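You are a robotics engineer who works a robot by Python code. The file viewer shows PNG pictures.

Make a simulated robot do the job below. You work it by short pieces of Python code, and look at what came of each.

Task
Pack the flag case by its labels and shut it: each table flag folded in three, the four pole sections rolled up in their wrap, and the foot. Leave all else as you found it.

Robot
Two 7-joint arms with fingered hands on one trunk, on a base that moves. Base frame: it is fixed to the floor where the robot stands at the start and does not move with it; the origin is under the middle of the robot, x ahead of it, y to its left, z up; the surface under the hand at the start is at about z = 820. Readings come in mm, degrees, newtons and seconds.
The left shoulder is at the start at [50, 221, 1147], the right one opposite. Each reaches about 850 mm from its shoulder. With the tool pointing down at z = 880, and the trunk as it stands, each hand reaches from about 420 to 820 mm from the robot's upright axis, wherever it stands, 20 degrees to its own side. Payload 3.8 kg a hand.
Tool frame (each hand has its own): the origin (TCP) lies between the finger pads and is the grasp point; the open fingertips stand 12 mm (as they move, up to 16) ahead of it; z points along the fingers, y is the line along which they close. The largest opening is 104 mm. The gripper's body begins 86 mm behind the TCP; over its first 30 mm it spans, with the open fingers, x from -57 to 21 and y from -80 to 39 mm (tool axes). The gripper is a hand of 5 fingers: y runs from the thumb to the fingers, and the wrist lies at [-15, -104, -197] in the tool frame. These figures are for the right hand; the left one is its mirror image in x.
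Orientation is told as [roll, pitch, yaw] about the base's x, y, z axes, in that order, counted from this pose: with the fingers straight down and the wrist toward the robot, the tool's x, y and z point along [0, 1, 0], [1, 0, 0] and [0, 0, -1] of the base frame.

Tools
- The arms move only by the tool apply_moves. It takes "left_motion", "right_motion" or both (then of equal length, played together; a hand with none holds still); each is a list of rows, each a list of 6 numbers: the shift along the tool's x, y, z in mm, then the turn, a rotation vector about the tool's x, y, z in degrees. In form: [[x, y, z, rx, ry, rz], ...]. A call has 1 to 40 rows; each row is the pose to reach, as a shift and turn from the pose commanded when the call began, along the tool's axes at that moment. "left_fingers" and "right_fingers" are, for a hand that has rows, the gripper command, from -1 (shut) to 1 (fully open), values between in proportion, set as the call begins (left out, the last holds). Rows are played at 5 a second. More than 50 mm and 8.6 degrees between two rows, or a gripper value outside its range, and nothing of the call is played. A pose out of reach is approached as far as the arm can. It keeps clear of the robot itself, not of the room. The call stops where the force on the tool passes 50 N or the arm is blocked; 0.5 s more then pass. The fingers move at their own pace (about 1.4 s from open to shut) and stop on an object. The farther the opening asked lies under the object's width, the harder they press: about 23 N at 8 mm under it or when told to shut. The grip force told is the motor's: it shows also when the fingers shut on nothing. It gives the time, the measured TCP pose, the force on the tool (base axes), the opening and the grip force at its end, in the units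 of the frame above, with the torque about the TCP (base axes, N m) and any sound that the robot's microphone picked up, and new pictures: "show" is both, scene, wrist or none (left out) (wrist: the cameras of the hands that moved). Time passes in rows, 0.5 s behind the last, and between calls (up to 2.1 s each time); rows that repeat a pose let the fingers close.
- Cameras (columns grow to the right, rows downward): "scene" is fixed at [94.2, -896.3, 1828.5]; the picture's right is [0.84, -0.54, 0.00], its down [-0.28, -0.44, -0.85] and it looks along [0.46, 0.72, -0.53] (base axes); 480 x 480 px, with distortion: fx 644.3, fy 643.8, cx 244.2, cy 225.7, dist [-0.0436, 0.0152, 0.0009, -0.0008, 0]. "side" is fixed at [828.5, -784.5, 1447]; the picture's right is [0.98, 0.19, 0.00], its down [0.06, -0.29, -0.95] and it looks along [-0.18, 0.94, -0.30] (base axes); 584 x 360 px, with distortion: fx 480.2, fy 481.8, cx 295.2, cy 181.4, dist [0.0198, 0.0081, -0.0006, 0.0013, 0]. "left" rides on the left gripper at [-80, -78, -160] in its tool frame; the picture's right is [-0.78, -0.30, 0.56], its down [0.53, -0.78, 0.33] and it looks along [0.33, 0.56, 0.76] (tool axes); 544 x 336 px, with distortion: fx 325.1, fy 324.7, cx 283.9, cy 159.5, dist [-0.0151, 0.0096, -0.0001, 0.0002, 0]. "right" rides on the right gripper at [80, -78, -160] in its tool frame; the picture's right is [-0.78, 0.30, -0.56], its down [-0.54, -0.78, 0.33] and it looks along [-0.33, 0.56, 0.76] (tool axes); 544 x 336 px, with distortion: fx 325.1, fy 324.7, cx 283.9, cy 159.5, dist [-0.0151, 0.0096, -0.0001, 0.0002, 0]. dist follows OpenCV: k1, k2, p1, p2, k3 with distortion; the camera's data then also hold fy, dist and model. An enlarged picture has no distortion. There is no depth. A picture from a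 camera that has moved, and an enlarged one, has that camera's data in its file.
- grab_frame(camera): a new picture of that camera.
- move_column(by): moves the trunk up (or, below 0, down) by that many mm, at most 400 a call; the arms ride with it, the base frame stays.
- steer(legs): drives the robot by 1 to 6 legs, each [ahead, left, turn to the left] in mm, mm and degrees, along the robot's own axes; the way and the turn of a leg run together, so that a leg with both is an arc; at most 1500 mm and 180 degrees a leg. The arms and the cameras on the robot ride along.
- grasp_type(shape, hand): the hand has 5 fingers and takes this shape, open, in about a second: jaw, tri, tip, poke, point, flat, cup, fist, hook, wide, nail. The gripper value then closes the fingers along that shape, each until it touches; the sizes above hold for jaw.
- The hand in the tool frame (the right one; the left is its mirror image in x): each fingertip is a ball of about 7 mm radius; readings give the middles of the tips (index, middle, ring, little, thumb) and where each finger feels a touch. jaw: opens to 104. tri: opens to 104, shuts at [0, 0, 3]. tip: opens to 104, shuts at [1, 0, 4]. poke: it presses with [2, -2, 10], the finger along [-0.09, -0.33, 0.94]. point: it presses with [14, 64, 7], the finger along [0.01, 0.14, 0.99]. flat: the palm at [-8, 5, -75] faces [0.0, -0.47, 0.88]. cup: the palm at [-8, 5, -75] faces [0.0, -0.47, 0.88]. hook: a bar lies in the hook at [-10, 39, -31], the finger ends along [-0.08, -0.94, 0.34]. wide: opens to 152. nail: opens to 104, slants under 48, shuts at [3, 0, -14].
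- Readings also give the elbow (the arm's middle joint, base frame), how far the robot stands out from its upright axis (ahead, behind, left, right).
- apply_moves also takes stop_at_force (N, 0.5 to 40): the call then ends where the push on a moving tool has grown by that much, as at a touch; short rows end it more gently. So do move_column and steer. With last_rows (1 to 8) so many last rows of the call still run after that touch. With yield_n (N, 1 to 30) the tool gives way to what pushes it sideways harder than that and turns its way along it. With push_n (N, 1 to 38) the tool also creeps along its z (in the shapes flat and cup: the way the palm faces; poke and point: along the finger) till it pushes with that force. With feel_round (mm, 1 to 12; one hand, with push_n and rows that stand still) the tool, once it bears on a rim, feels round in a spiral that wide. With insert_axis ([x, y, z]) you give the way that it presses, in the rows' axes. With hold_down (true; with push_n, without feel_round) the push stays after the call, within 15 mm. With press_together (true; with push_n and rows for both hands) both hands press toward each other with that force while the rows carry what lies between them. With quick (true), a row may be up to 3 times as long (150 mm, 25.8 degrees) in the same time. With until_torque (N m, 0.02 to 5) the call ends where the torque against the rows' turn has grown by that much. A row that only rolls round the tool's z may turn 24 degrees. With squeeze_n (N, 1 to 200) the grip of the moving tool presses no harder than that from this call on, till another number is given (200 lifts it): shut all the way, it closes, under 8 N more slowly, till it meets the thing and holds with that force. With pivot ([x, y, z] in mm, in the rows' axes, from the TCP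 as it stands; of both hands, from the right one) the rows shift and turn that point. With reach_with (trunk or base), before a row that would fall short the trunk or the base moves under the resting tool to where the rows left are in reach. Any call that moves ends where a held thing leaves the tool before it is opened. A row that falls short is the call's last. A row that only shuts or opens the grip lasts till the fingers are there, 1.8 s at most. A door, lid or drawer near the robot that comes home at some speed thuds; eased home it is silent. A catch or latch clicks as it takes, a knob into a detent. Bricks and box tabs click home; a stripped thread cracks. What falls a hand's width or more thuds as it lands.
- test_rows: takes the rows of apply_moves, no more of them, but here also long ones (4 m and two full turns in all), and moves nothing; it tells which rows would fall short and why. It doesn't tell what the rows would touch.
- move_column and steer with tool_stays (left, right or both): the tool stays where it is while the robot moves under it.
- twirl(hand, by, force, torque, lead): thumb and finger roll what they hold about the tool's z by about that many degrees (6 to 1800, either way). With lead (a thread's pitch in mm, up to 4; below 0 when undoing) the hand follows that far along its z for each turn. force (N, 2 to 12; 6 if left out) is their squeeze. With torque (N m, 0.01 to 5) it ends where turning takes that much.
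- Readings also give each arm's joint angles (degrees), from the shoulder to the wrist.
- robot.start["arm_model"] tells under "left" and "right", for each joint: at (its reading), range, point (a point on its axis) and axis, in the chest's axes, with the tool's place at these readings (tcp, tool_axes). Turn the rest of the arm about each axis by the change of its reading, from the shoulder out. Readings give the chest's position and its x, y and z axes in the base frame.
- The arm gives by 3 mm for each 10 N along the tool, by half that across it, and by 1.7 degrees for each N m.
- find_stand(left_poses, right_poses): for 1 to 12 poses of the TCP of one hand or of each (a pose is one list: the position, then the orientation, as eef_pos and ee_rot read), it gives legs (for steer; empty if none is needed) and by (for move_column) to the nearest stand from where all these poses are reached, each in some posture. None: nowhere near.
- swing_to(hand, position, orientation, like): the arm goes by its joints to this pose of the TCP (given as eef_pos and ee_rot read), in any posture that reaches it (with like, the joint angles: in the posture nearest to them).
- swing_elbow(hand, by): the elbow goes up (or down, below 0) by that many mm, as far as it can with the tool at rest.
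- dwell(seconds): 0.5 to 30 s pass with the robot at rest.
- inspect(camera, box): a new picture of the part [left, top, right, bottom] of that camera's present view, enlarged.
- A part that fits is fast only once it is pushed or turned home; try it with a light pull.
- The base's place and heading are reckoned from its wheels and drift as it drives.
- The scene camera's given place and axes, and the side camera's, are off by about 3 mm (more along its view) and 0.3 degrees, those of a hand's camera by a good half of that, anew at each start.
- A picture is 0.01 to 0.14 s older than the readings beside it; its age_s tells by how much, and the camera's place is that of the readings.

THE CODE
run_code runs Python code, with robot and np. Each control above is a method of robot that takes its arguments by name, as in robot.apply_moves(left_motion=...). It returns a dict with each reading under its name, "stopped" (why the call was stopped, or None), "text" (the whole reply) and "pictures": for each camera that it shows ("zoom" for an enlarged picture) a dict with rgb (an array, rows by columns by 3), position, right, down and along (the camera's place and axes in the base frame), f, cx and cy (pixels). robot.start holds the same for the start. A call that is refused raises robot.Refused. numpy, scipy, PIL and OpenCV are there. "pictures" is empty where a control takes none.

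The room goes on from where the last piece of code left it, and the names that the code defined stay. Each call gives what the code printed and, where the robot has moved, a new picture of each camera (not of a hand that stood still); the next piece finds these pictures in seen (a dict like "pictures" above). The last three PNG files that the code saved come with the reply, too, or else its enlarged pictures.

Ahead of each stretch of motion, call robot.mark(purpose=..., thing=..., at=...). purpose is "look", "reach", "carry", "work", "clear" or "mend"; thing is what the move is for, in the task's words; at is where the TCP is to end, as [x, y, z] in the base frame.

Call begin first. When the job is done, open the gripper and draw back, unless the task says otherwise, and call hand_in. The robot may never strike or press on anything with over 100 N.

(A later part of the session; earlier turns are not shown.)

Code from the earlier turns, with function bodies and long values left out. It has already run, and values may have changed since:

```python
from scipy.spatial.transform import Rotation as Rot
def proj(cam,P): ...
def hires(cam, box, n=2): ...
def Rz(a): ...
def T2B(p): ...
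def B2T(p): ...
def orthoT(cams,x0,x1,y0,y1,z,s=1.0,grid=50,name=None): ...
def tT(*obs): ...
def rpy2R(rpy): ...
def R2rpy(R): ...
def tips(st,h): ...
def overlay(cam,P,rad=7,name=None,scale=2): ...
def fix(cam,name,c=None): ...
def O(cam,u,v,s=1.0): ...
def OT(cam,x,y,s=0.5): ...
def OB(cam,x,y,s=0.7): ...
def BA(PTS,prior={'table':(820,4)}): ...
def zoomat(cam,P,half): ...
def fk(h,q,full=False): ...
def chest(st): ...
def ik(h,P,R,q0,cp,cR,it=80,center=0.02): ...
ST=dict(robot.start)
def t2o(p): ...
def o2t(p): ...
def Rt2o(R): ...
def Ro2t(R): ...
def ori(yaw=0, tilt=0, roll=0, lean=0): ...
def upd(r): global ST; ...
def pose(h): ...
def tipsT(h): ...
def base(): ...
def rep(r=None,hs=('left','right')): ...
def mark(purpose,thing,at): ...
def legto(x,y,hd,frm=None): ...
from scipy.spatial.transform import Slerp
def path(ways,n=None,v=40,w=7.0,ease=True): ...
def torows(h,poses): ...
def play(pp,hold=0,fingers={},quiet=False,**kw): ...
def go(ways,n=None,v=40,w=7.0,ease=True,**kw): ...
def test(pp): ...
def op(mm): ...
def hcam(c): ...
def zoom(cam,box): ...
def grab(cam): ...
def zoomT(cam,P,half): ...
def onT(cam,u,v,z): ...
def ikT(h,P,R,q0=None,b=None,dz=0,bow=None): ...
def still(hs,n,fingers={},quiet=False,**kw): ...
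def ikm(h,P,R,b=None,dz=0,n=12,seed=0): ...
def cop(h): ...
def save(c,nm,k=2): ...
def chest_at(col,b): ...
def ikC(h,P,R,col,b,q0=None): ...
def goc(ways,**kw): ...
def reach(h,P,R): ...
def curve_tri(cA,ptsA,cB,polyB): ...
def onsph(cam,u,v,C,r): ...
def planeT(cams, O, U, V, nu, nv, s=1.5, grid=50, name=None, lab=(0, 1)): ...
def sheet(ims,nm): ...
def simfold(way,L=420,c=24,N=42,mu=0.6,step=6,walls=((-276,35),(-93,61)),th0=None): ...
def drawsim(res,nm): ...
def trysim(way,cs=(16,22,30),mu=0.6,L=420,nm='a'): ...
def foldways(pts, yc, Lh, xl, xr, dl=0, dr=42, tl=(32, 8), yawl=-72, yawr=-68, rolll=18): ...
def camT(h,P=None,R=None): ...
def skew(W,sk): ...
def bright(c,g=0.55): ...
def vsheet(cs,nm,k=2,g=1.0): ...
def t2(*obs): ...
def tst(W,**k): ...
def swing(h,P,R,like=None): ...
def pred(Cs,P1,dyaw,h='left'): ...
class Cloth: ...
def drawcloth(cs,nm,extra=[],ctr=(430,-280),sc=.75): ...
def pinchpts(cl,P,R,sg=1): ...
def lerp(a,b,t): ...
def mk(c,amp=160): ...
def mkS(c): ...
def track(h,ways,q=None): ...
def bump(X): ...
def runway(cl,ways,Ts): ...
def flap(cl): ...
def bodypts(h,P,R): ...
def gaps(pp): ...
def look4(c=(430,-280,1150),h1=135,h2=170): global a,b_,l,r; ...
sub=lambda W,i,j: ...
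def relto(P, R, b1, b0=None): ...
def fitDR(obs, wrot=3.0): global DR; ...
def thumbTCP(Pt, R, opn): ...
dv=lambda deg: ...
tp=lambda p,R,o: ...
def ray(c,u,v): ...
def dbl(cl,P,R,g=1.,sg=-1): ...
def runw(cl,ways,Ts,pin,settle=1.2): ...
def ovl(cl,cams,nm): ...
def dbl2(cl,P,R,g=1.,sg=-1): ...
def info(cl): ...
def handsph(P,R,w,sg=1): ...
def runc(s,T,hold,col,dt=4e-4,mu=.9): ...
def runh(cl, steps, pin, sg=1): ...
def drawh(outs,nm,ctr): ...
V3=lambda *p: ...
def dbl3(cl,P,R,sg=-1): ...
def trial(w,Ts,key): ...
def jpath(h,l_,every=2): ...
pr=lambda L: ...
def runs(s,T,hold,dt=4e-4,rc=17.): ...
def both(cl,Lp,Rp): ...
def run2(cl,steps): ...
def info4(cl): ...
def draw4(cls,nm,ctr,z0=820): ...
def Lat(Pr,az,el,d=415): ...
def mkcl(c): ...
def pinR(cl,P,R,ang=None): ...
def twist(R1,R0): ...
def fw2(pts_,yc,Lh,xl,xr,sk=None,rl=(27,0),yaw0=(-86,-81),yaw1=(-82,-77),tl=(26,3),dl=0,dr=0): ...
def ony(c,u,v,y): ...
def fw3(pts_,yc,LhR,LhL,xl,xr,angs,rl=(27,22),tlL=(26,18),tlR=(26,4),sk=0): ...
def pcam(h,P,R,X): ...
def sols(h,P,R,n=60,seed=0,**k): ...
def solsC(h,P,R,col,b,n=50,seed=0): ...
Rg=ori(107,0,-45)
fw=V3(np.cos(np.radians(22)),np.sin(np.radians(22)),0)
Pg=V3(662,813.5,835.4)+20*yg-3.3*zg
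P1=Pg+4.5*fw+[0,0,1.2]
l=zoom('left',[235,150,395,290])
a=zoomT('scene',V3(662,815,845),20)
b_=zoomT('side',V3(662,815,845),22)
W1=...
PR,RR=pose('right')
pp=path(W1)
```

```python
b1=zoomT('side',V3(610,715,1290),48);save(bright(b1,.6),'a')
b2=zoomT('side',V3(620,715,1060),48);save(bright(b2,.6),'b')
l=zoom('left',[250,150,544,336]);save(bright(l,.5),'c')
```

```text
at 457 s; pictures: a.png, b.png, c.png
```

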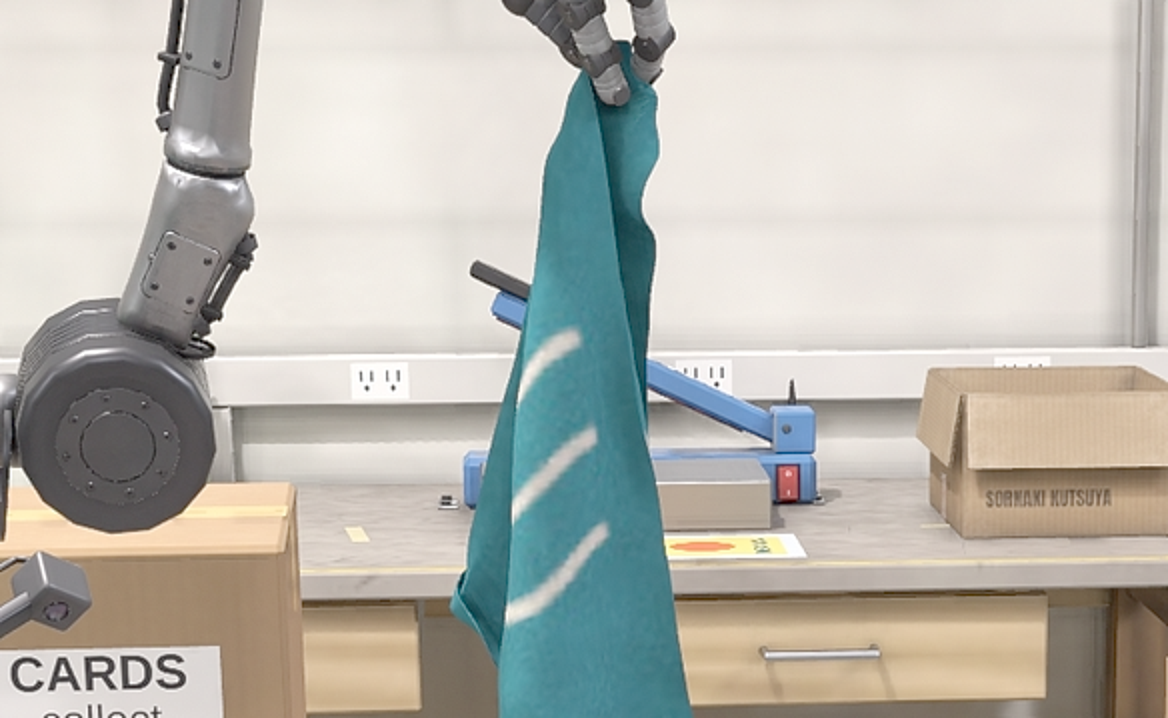

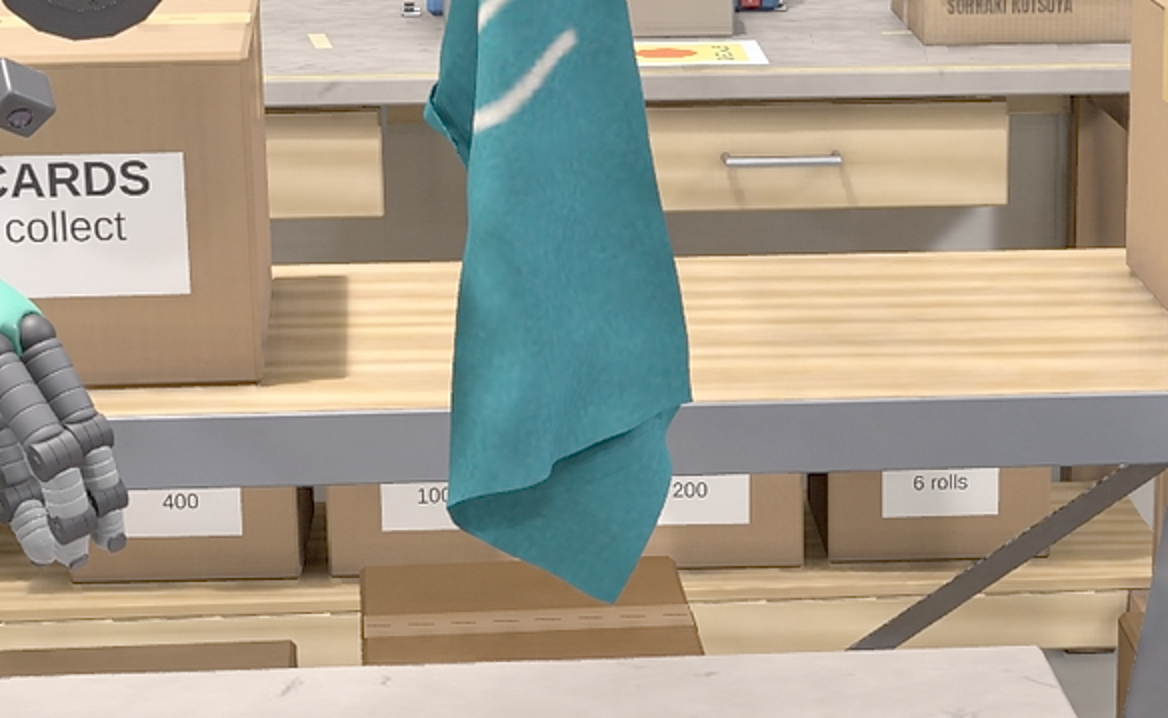

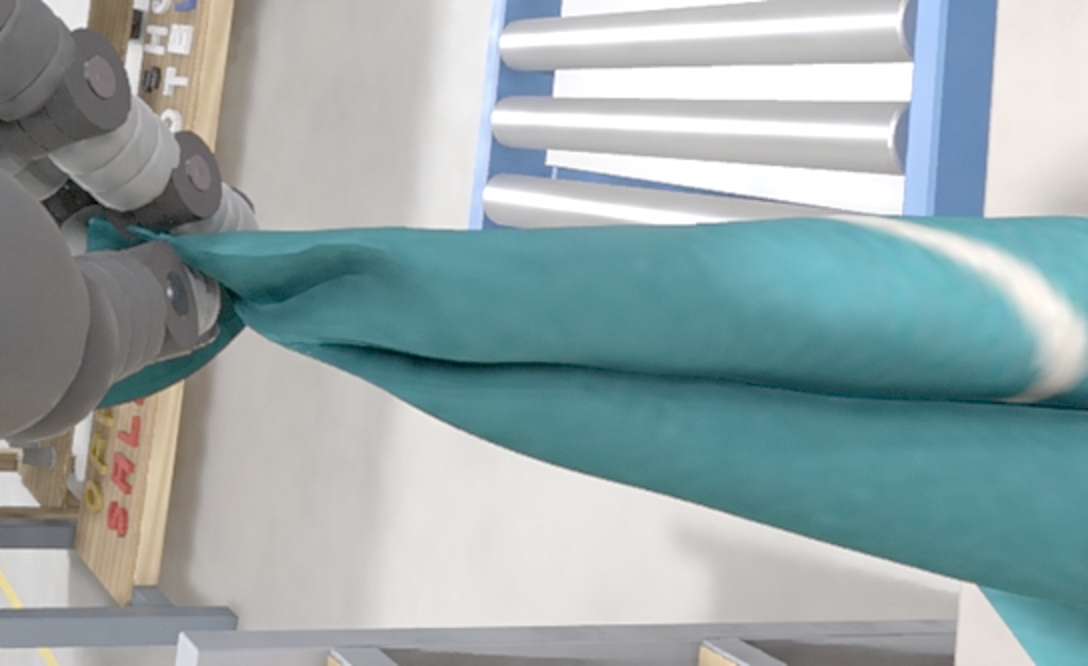

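```python
for nm,c_,uv in [('Dg',b2,(615,602)),('fold',b2,(450,510)),('Nl',b2,(692,402)),('lfold',b2,(425,115)),('long',b2,(672,440))]: print(nm,(ony(c_,*uv,717)-pose('left')[0]).round())
sc=grab('scene');print(proj(sc,T2B(np.array([(470,330,1100),(470,330,1350),(470,300,1100),(500,300,1100),(500,300,1350)]))).round())
PL,RL=pose('left');PR,RR=pose('right')
W={'left':[(V3(570,560,1500),ori(-55,20,32)),(V3(485,335,1590),ori(-58,30,32))],'right':[(V3(360,350,1040),ori(-72,8,62)),(V3(350,290,1030),ori(-78,0,118))]}
print(tst(W));pp=path(W);print(len(pp['left']));jpath('left',pp['left'],4);jpath('right',pp['right'],3)
for P_,o in [((490,335,1125),(-90,0,135)),((490,335,1125),(-70,0,135)),((490,335,1125),(-110,0,135))]:
    print(o,[s for s in sols('right',V3(*P_),ori(*o),30) if s[1][5]<0][:3])
```

```text
Dg [   3.   -0. -484.]
fold [ -76.   -0. -435.]
Nl [  42.   -0. -384.]
lfold [ -82.   -0. -243.]
long [  32.   -0. -403.]
[[ 28. 201.]
 [  7.  97.]
 [ 35. 205.]
 [ 46. 201.]
 [ 27.  97.]]
right hand would fall short: row 14, 15, 16, 17 (row 14: the arm would meet the robot's body; short by 7.0 mm and 7.0 degrees; another posture of the arm reaches the last pose; with reach_with the robot looks for a place from which the rows are in reach)
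17
   0 [99, 63, -41, 87, 59, -94, -16] 0.0 0.0 [ 354.  916. 1304.]
   4 [122, 58, -69, 86, 66, -87, -4] 0.0 0.0 [ 346.  899. 1362.]
   8 [126, 44, -71, 79, 63, -86, 4] 0.0 0.0 [ 346.  836. 1401.]
   12 [128, 25, -70, 65, 56, -84, 9] 0.0 0.0 [ 324.  750. 1434.]
   16 [130, 4, -66, 42, 48, -79, 7] 0.0 0.0 [ 268.  664. 1454.]
   0 [88, 3, -96, 98, 32, -100, 123] 0.0 0.0 [  76.  277. 1239.]
   3 [41, 13, -61, 114, -13, -91, 102] 0.0 0.0 [ -37.  291. 1046.]
   6 [11, 11, -39, 121, -24, -61, 98] 0.0 0.0 [-134.  367.  981.]
   9 [-3, 5, -26, 117, -28, -30, 105] 0.0 0.0 [-176.  425.  971.]
   12 [-9, -7, -15, 106, -10, 0, 92] 0.0 0.0 [-164.  488.  975.]
   15 [2, 8, -28, 92, 46, 30, 63] 0.0 0.0 [-162.  403.  973.]
   16 [6, 12, -34, 89, 55, 37, 61] 0.0 0.0 [-160.  377.  977.]
(-90, 0, 135) [(13, [56, -10, -85, 40, -73, -82, -118], [65, 368, 1100]), (13, [57, -10, -87, 40, -71, -83, -118], [67, 367, 1103]), (12, [53, -11, -76, 40, -83, -79, -119], [59, 375, 1090])]
(-70, 0, 135) [(25, [58, 2, -88, 53, -79, -70, -106], [39, 311, 1100]), (25, [60, 2, -93, 53, -75, -72, -105], [43, 308, 1108]), (25, [62, 2, -96, 53, -72, -73, -105], [46, 306, 1113])]
(-110, 0, 135) []
at 459 s; pictures: scene, side
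```

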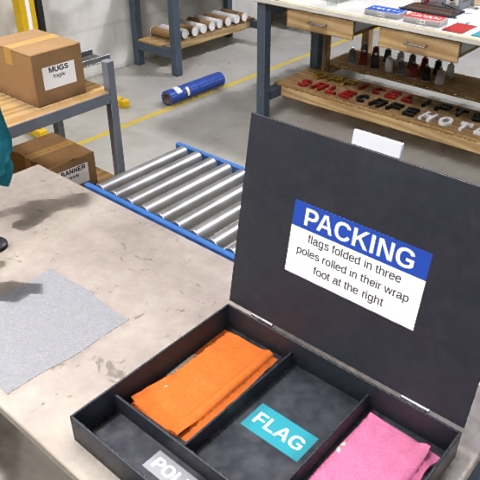

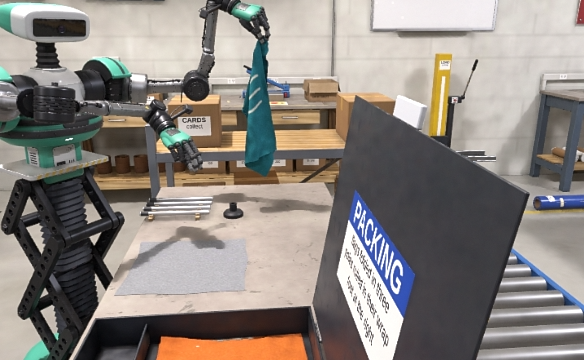

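```python
bb=base()
for o in [(-55,30,32),(-55,45,28),(-50,55,25)]:
    for P_ in [(430,255,1590),(440,270,1570)]:
        print(o,P_,ikT('left',V3(*P_),ori(*o),np.array([126,25,-70,65,56,-84,9.])))
W={'left':[(V3(545,520,1500),ori(-54,28,30)),(V3(440,262,1580),ori(-54,48,27))],'right':[(V3(365,290,1030),ori(-74,8,62)),(V3(345,205,1010),ori(-84,0,122))]}
print(tst(W));pp=path(W);print(len(pp['left']));jpath('left',pp['left'],4);jpath('right',pp['right'],3)
q=track('right',W['right'])[0];print(ikT('right',V3(443,262,1120),ori(-84,0,135),np.array(q,float)))
```

```text
(-55, 30, 32) (430, 255, 1590) (array([138.4, -23. , -69.9,   2. ,  50.1, -69.6,   4.2]), np.float64(25.8), np.float64(1.6), array([ 147.1,  584. , 1457.1]))
(-55, 30, 32) (440, 270, 1570) (array([133.6, -12.1, -70.8,  24. ,  48.3, -75.4,  11.6]), np.float64(0.0), np.float64(0.0), array([ 203.1,  606.8, 1455.9]))
(-55, 45, 28) (430, 255, 1590) (array([128.1,  -1.3, -69.8,  48.1,  37.6, -72.5,  30.5]), np.float64(0.0), np.float64(0.0), array([ 256.2,  635.6, 1443. ]))
(-55, 45, 28) (440, 270, 1570) (array([125. ,   5.1, -70.1,  58.7,  36.4, -74.8,  33.4]), np.float64(0.0), np.float64(0.0), array([ 284.2,  655.5, 1431.1]))
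(-50, 55, 25) (430, 255, 1590) (array([124.3,   2.5, -70.8,  59. ,  25.8, -73.6,  43.8]), np.float64(0.0), np.float64(0.0), array([ 277.9,  643.6, 1427.7]))
(-50, 55, 25) (440, 270, 1570) (array([121.5,   8. , -71. ,  67.6,  24.7, -75.5,  45.7]), np.float64(0.0), np.float64(0.0), array([ 300.6,  661.6, 1415.4]))
every row is in reach
18
   0 [99, 63, -41, 88, 59, -93, -15] 0.0 0.0 [ 354.  916. 1303.]
   4 [121, 58, -68, 91, 64, -85, 4] 0.0 0.0 [ 348.  899. 1358.]
   8 [123, 44, -69, 88, 57, -83, 18] 0.0 0.0 [ 351.  832. 1390.]
   12 [123, 26, -69, 78, 45, -81, 28] 0.0 0.0 [ 336.  746. 1414.]
   16 [123, 5, -67, 59, 33, -75, 34] 0.0 0.0 [ 288.  654. 1426.]
   17 [124, 3, -67, 57, 32, -74, 34] 0.0 0.0 [ 281.  646. 1427.]
   0 [88, 4, -96, 98, 32, -100, 123] 0.0 0.0 [  75.  275. 1238.]
   3 [42, 17, -60, 112, -10, -88, 102] 0.0 0.0 [ -44.  275. 1054.]
   6 [14, 14, -34, 117, -19, -58, 96] 0.0 0.0 [-133.  347.  987.]
   9 [1, 7, -20, 112, -20, -28, 100] 0.0 0.0 [-166.  403.  973.]
   12 [-2, -3, -9, 100, -2, 1, 88] 0.0 0.0 [-152.  448.  971.]
   15 [7, 10, -23, 83, 44, 32, 68] 0.0 0.0 [-150.  376.  978.]
   17 [14, 15, -34, 76, 56, 46, 71] 0.0 0.0 [-135.  342.  989.]
(array([ 33.7,   0.9, -44.5,  61.7,  64.5,  56.4,  66.5]), np.float64(0.0), np.float64(0.0), array([ -20.6,  351.4, 1025.7]))
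at 459 s; pictures: scene, side
```

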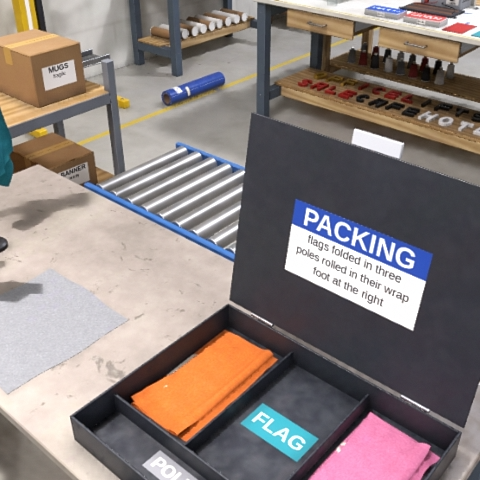

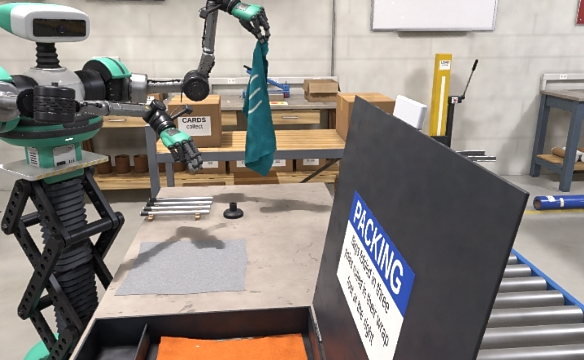

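```python
mark('reach','teal flag',(443,262,1120))
W={'left':[(V3(545,520,1500),ori(-54,28,30)),(V3(440,262,1580),ori(-54,48,27))],'right':[(V3(365,290,1045),ori(-74,8,62)),(V3(345,215,1040),ori(-84,0,122))]}
r_=goc(W,v=32,fingers={'right':op(46)})
print(o2t(ST['right_elbow']))
look4((440,262,1250),75,95)
```

```text
NOT PLAYED: right hand would fall short: row 15 (row 15: the arm would meet the robot's body; short by 6.0 mm and 5.0 degrees; another posture of the arm reaches the last pose; with reach_with the robot looks for a place from which the rows are in reach)
[  84.6  292.6 1268.1]
at 459 s; pictures: scene, side, a.png, b.png, c.png
```

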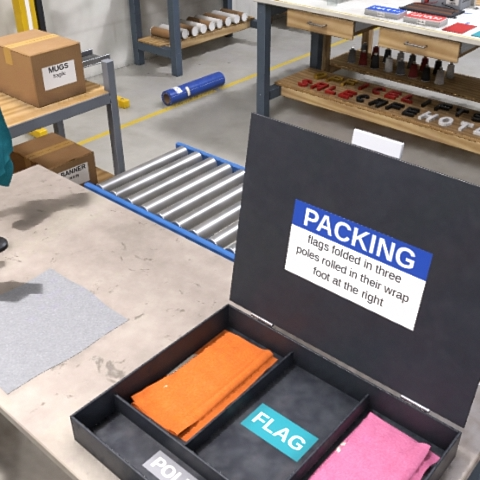

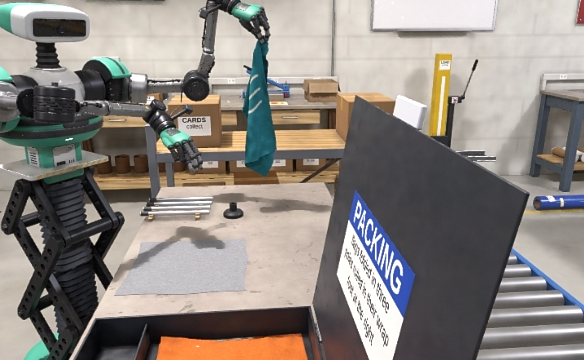

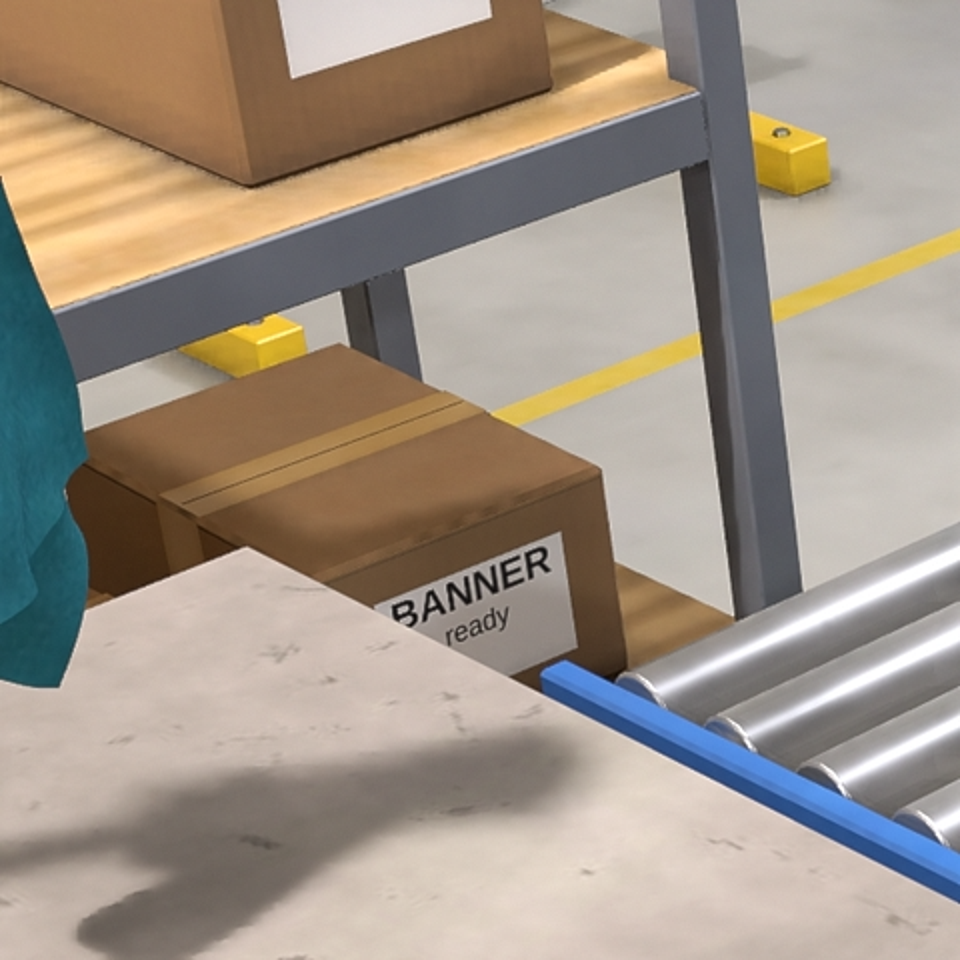

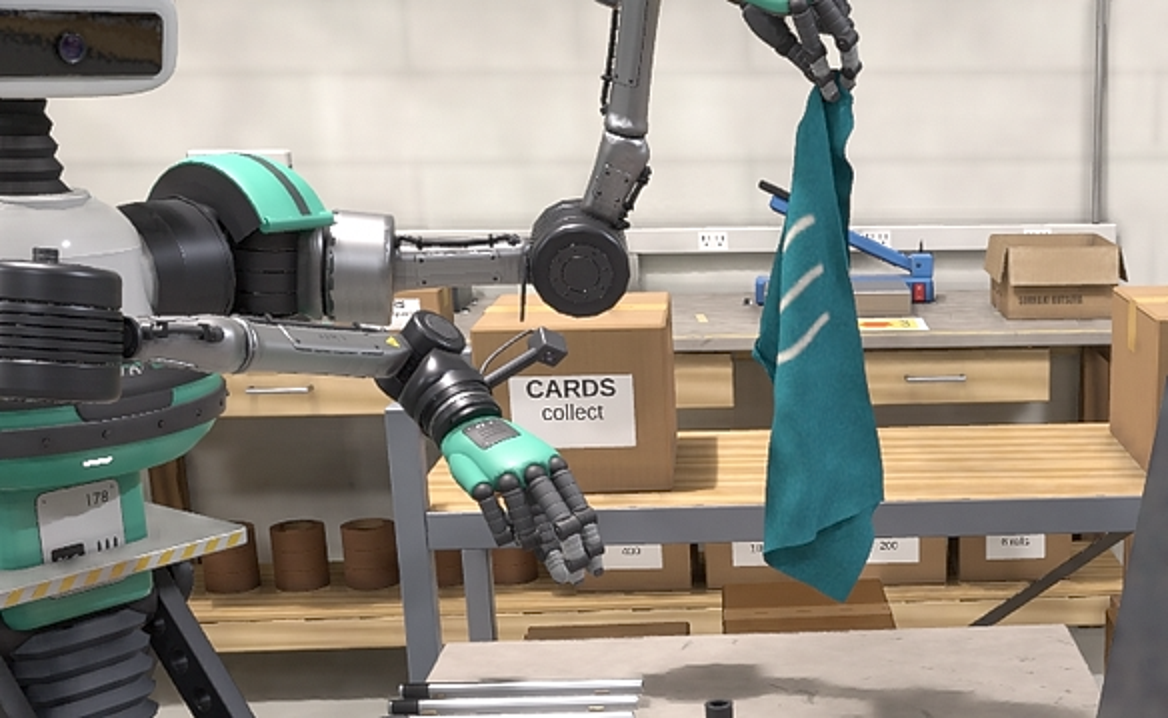

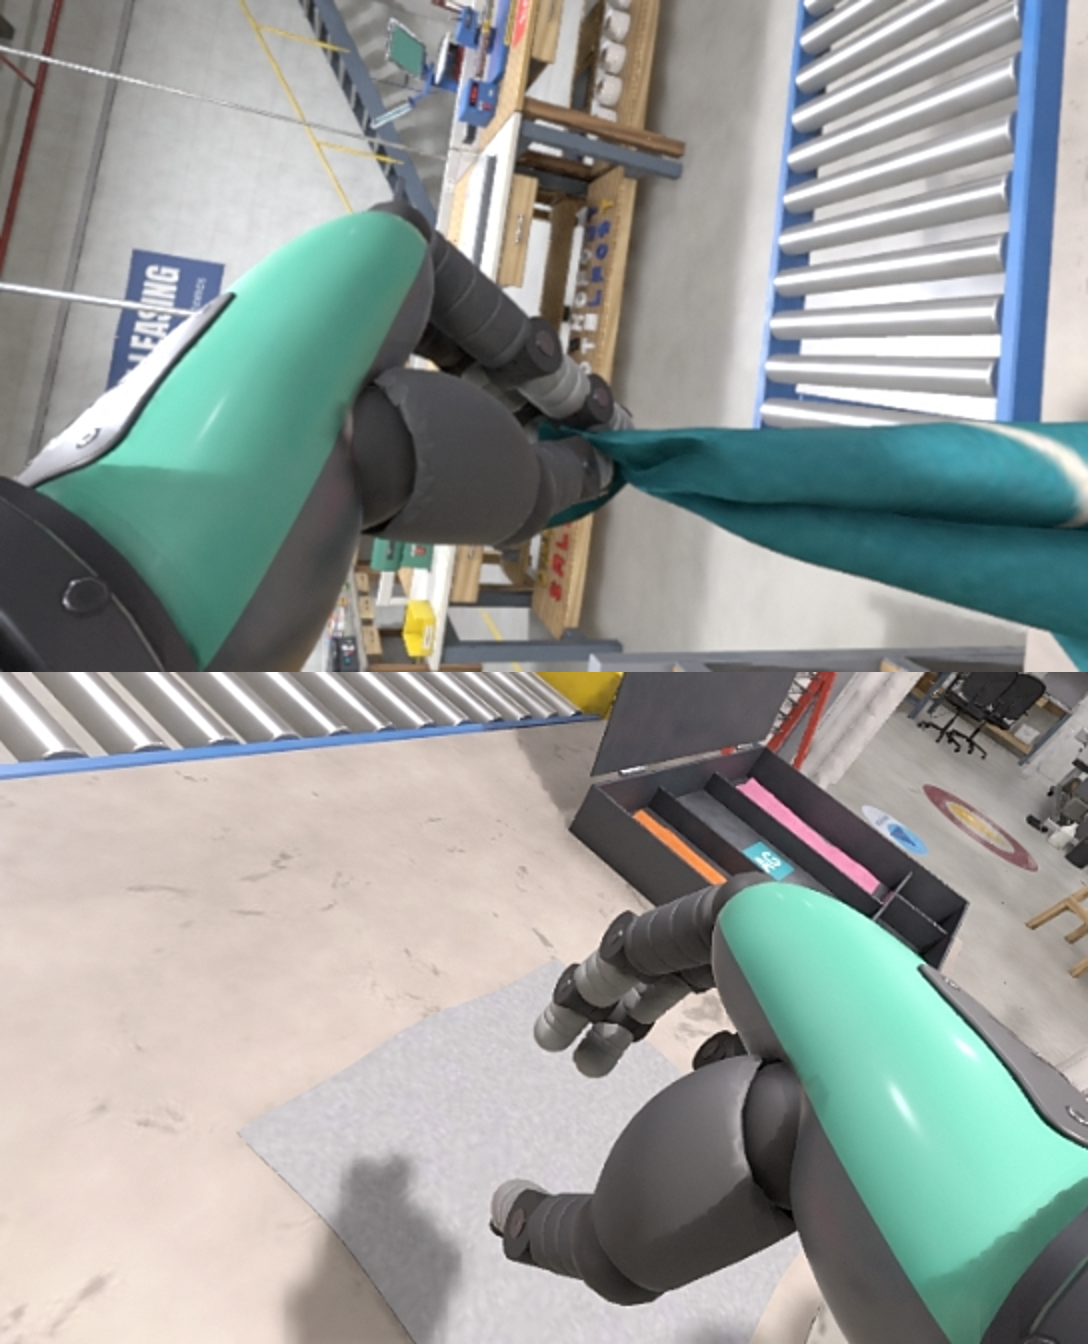

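```python
PL,RL=pose('left')
a=zoom('scene',[0,135,60,195]);save(bright(a,.6),'a')
b_=zoomT('side',V3(630,715,1000),28);save(bright(b_,.6),'b')
```

```text
at 459 s; pictures: a.png, b.png
```

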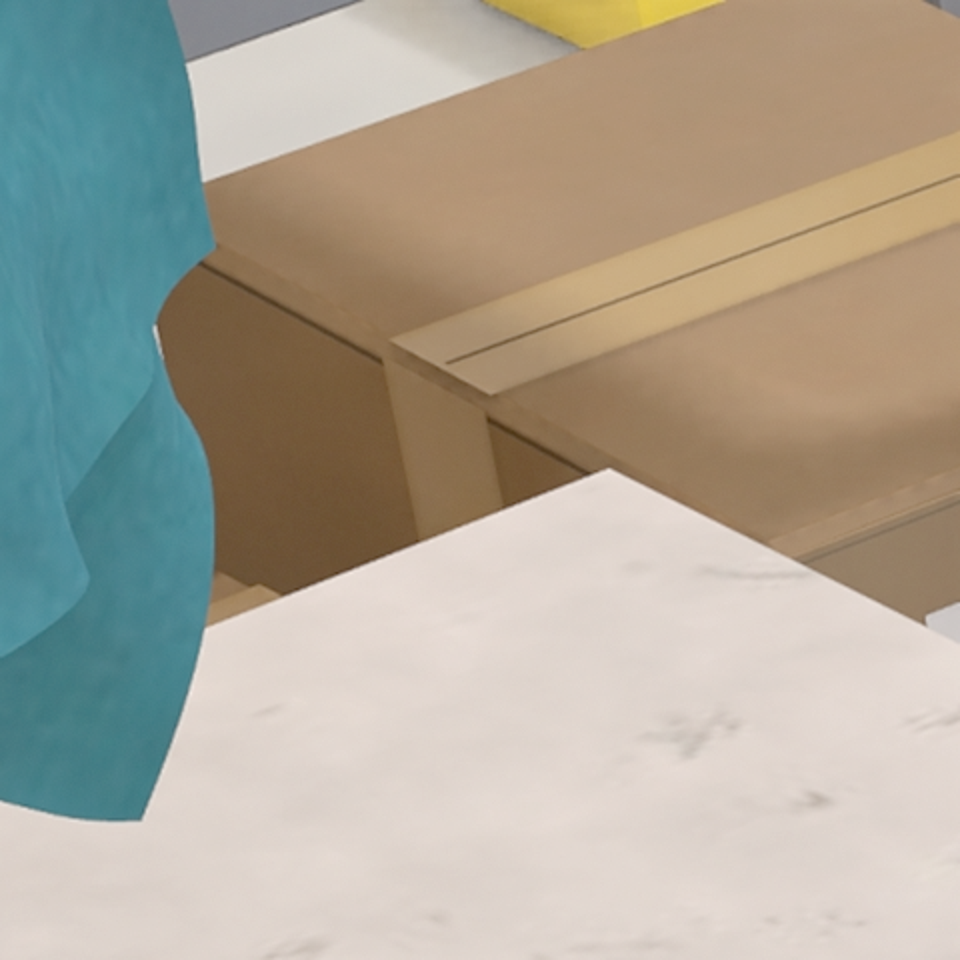

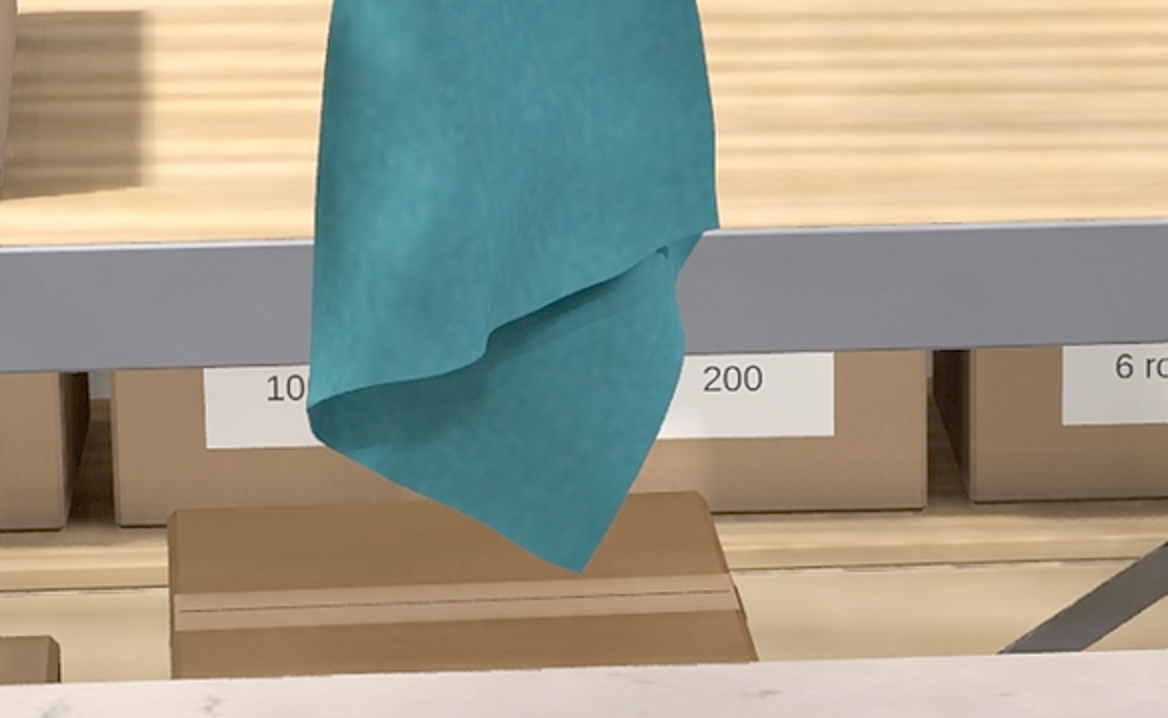

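```python
print('Dg',t2((a,142,820),(b_,581,572)),'Nl',t2((a,215,247),(b_,719,229)),'kink',t2((a,88,582),(b_,485,352)),PL)
for p,e in curve_tri(a,[(170,750),(200,645),(214,540),(205,455),(180,405)],b_,[(581,572),(620,505),(660,425),(684,360),(682,325),(675,290),(700,235)]): print('long',p,round(e,1))
for p,e in curve_tri(a,[(100,821),(50,814),(2,800)],b_,[(581,572),(500,530),(420,493),(330,448),(310,425)]): print('short',p,round(e,1))
```

```text
Dg (array([624.7, 723.6, 935.3]), [0.0, 0.0]) Nl (array([ 666.1,  731.7, 1034. ]), [0.4, 0.4]) kink (array([ 597.5,  667.6, 1015. ]), [1.0, 1.0]) [ 628.4  717.1 1421.4]
long [632. 721. 948.] 0.1
long [641. 720. 966.] 0.0
long [650. 723. 984.] 0.0
long [655. 731. 996.] 0.0
long [ 655.  735. 1005.] 0.0
short [581. 649. 980.] 0.4
short [583. 673. 972.] 0.4
short [614. 755. 932.] 0.0
at 459 s; pictures: none, as the robot has not moved
```

```python
for mid,end,oe in [((375,270,1045),(365,215,1030),(-78,0,128)),((385,255,1050),(375,215,1030),(-76,0,130)),((390,240,1060),(380,205,1030),(-76,0,132))]:
    W={'left':[(V3(550,520,1500),ori(-50,28,30)),(V3(462,245,1575),ori(-46,48,27))],'right':[(V3(*mid),ori(-70,6,66)),(V3(*end),ori(*oe))]}
    print(tst(W,v=32),track('right',W['right']),track('left',W['left']))
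    W['left'].append(W['left'][-1]);W['right'].append((V3(455,245,1120),ori(-78,0,143)));print('  +',tst(W,v=32),track('right',W['right']))
```

```text
every row is in reach ([20, 14, -38, 70, 52, 49, 81], 0, array([-110.,  332.,  997.])) ([126, -7, -71, 38, 28, -71, 35], 0, array([ 240.,  609., 1431.]))
  + every row is in reach ([45, -1, -54, 44, 67, 66, 86], 0, array([  18.,  338., 1060.]))
every row is in reach ([24, 13, -41, 65, 52, 52, 86], 0, array([ -94.,  324., 1004.])) ([126, -7, -71, 38, 28, -71, 35], 0, array([ 240.,  609., 1431.]))
  + every row is in reach ([45, -1, -55, 44, 67, 66, 86], 0, array([  18.,  337., 1061.]))
every row is in reach ([27, 13, -43, 60, 53, 55, 89], 0, array([ -79.,  320., 1011.])) ([126, -7, -71, 38, 28, -71, 35], 0, array([ 240.,  609., 1431.]))
  + every row is in reach ([45, -1, -55, 44, 67, 66, 86], 0, array([  18.,  337., 1061.]))
at 459 s; pictures: scene, side
```

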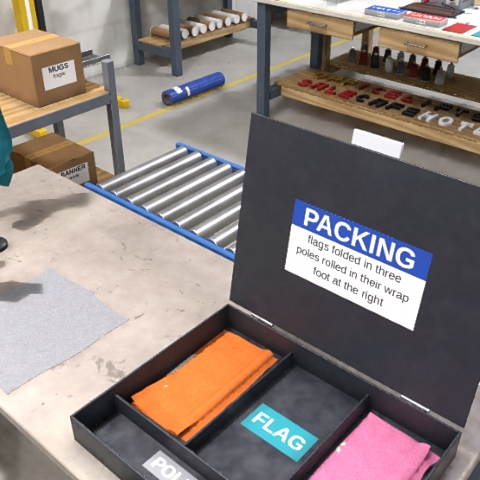

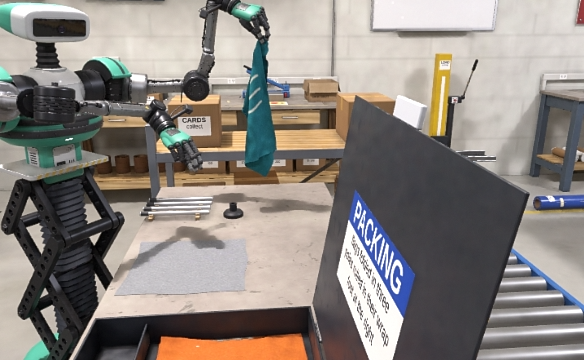

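```python
mark('reach','teal flag',(455,245,1120))
W={'left':[(V3(550,520,1500),ori(-50,28,30)),(V3(458,250,1578),ori(-46,48,27))],'right':[(V3(385,255,1062),ori(-70,6,66)),(V3(372,218,1050),ori(-76,0,129))]}
r_=goc(W,v=32,fingers={'right':op(46)})
print(o2t(ST['right_elbow']))
a=zoom('scene',[0,130,110,240]);save(bright(a,.7),'a')
b_=zoomT('side',V3(440,250,1150),62);save(bright(b_,.7),'b')
r=grab('right');save(bright(r,.7),'c')
```

```text
| left joints allow a turn about the tool's z of: [40.0, -20.0]
  | right joints allow a turn about the tool's z of: [70.0, -40.0]
left P [ 457.6  248.4 1574. ] rpy [ 27.6 -48.1 -46.3] F [0.1, 0.0, -0.5] w 0.2 g 12.5 q [121, -8, -59, 42, 16, -75, 32]
right P [ 371.3  217.8 1048.1] rpy [129.1   0.1 -75.7] F [-0.6, -0.4, 1.0] w 44.4 g 0.0 q [12, -4, -11, 72, 6, 38, 106]
base [-56.4 626.6 -35.5] chest [ -72.3  639.6 1263.9] bow 2.3 t 465.2
[-90.4 413.1 984.1]
at 466 s; pictures: scene, right, left, side, a.png, b.png, c.png
```

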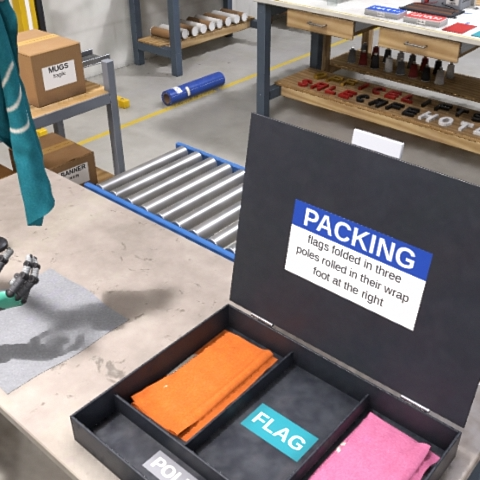

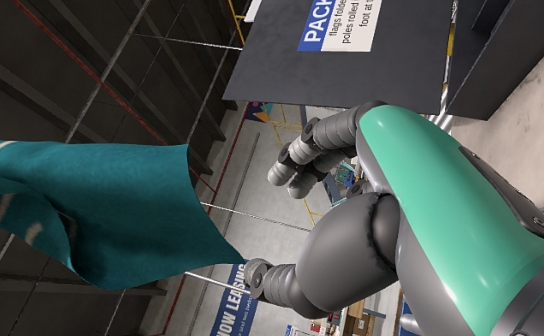

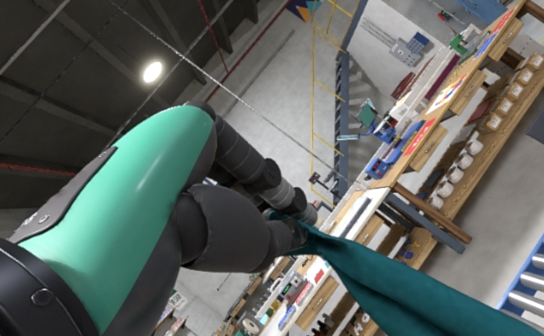

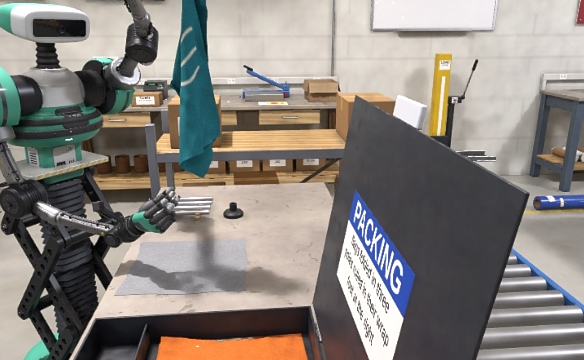

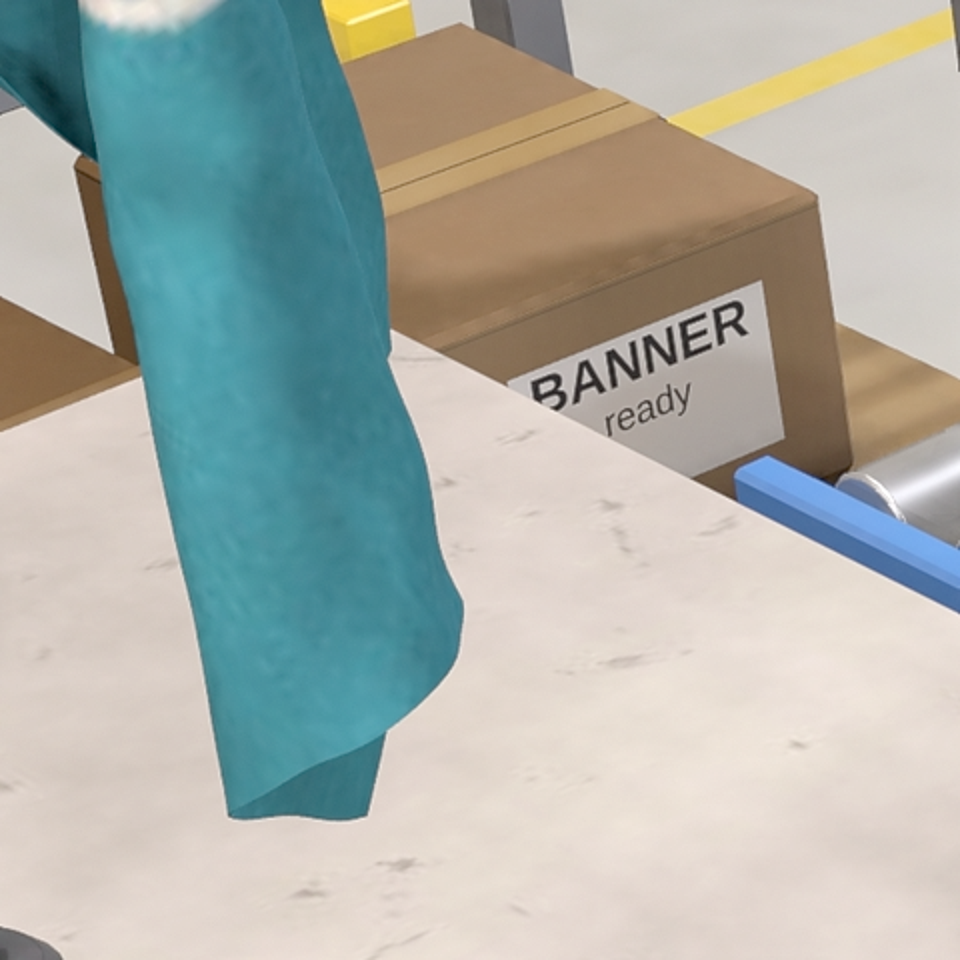

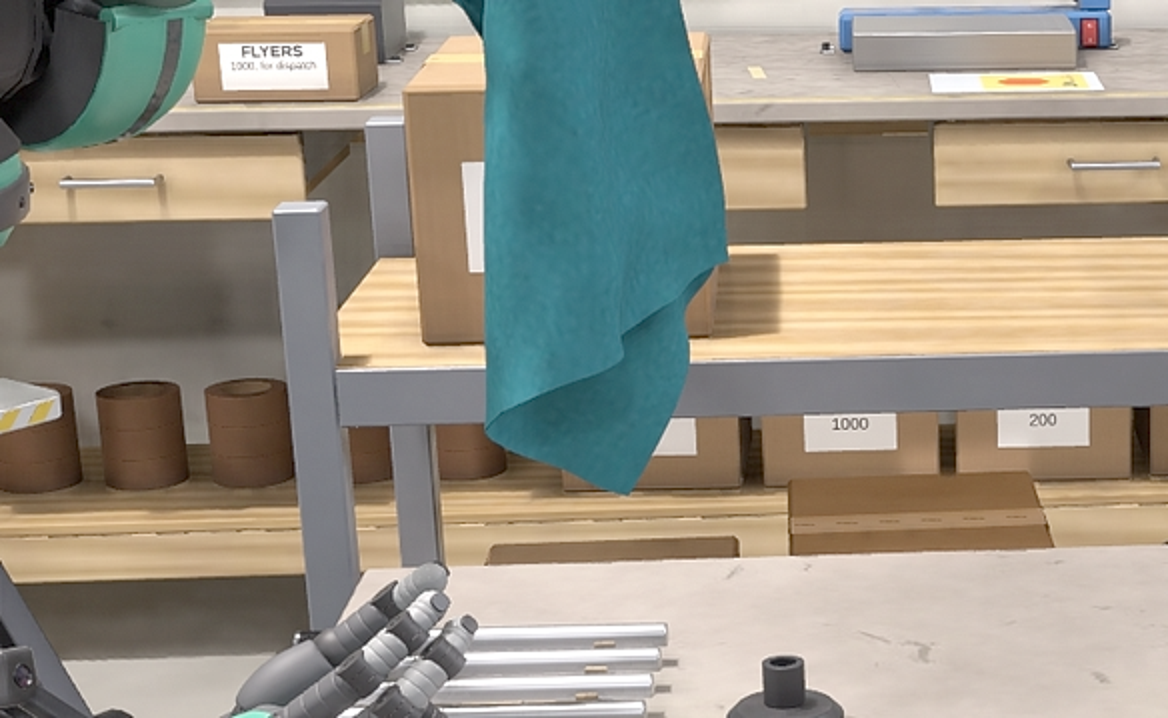

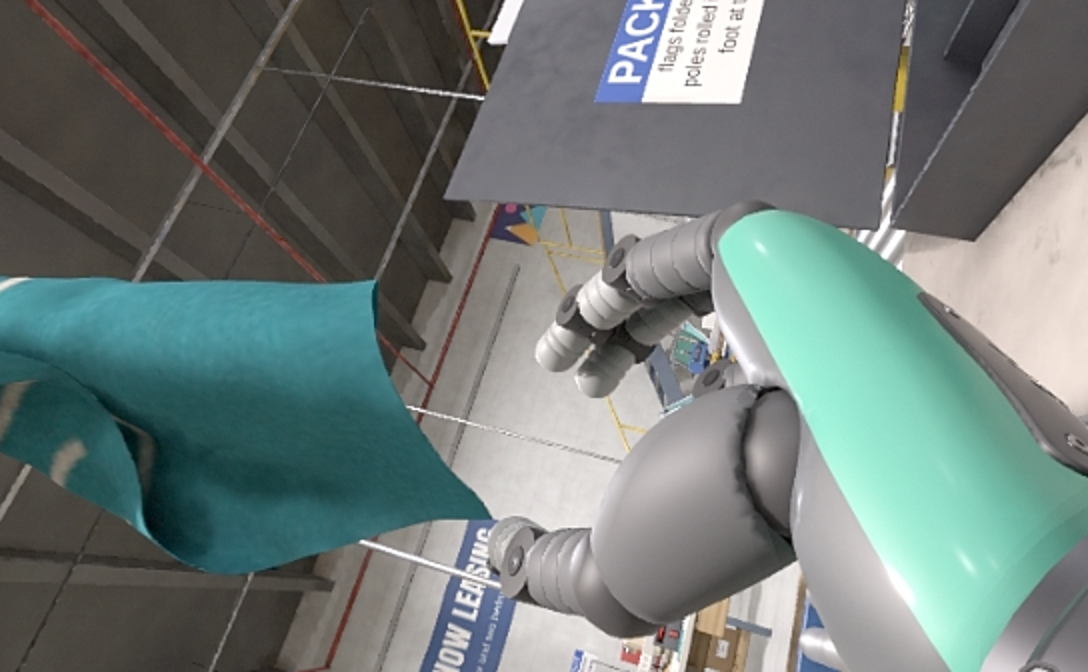

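```python
a=zoom('scene',[5,165,75,235]);save(bright(a,.7),'a')
b_=zoomT('side',V3(445,250,1130),36);save(bright(b_,.7),'b')
r=zoom('right',[40,120,300,300]);save(bright(r,.55),'c')
```

```text
at 469 s; pictures: a.png, b.png, c.png
```

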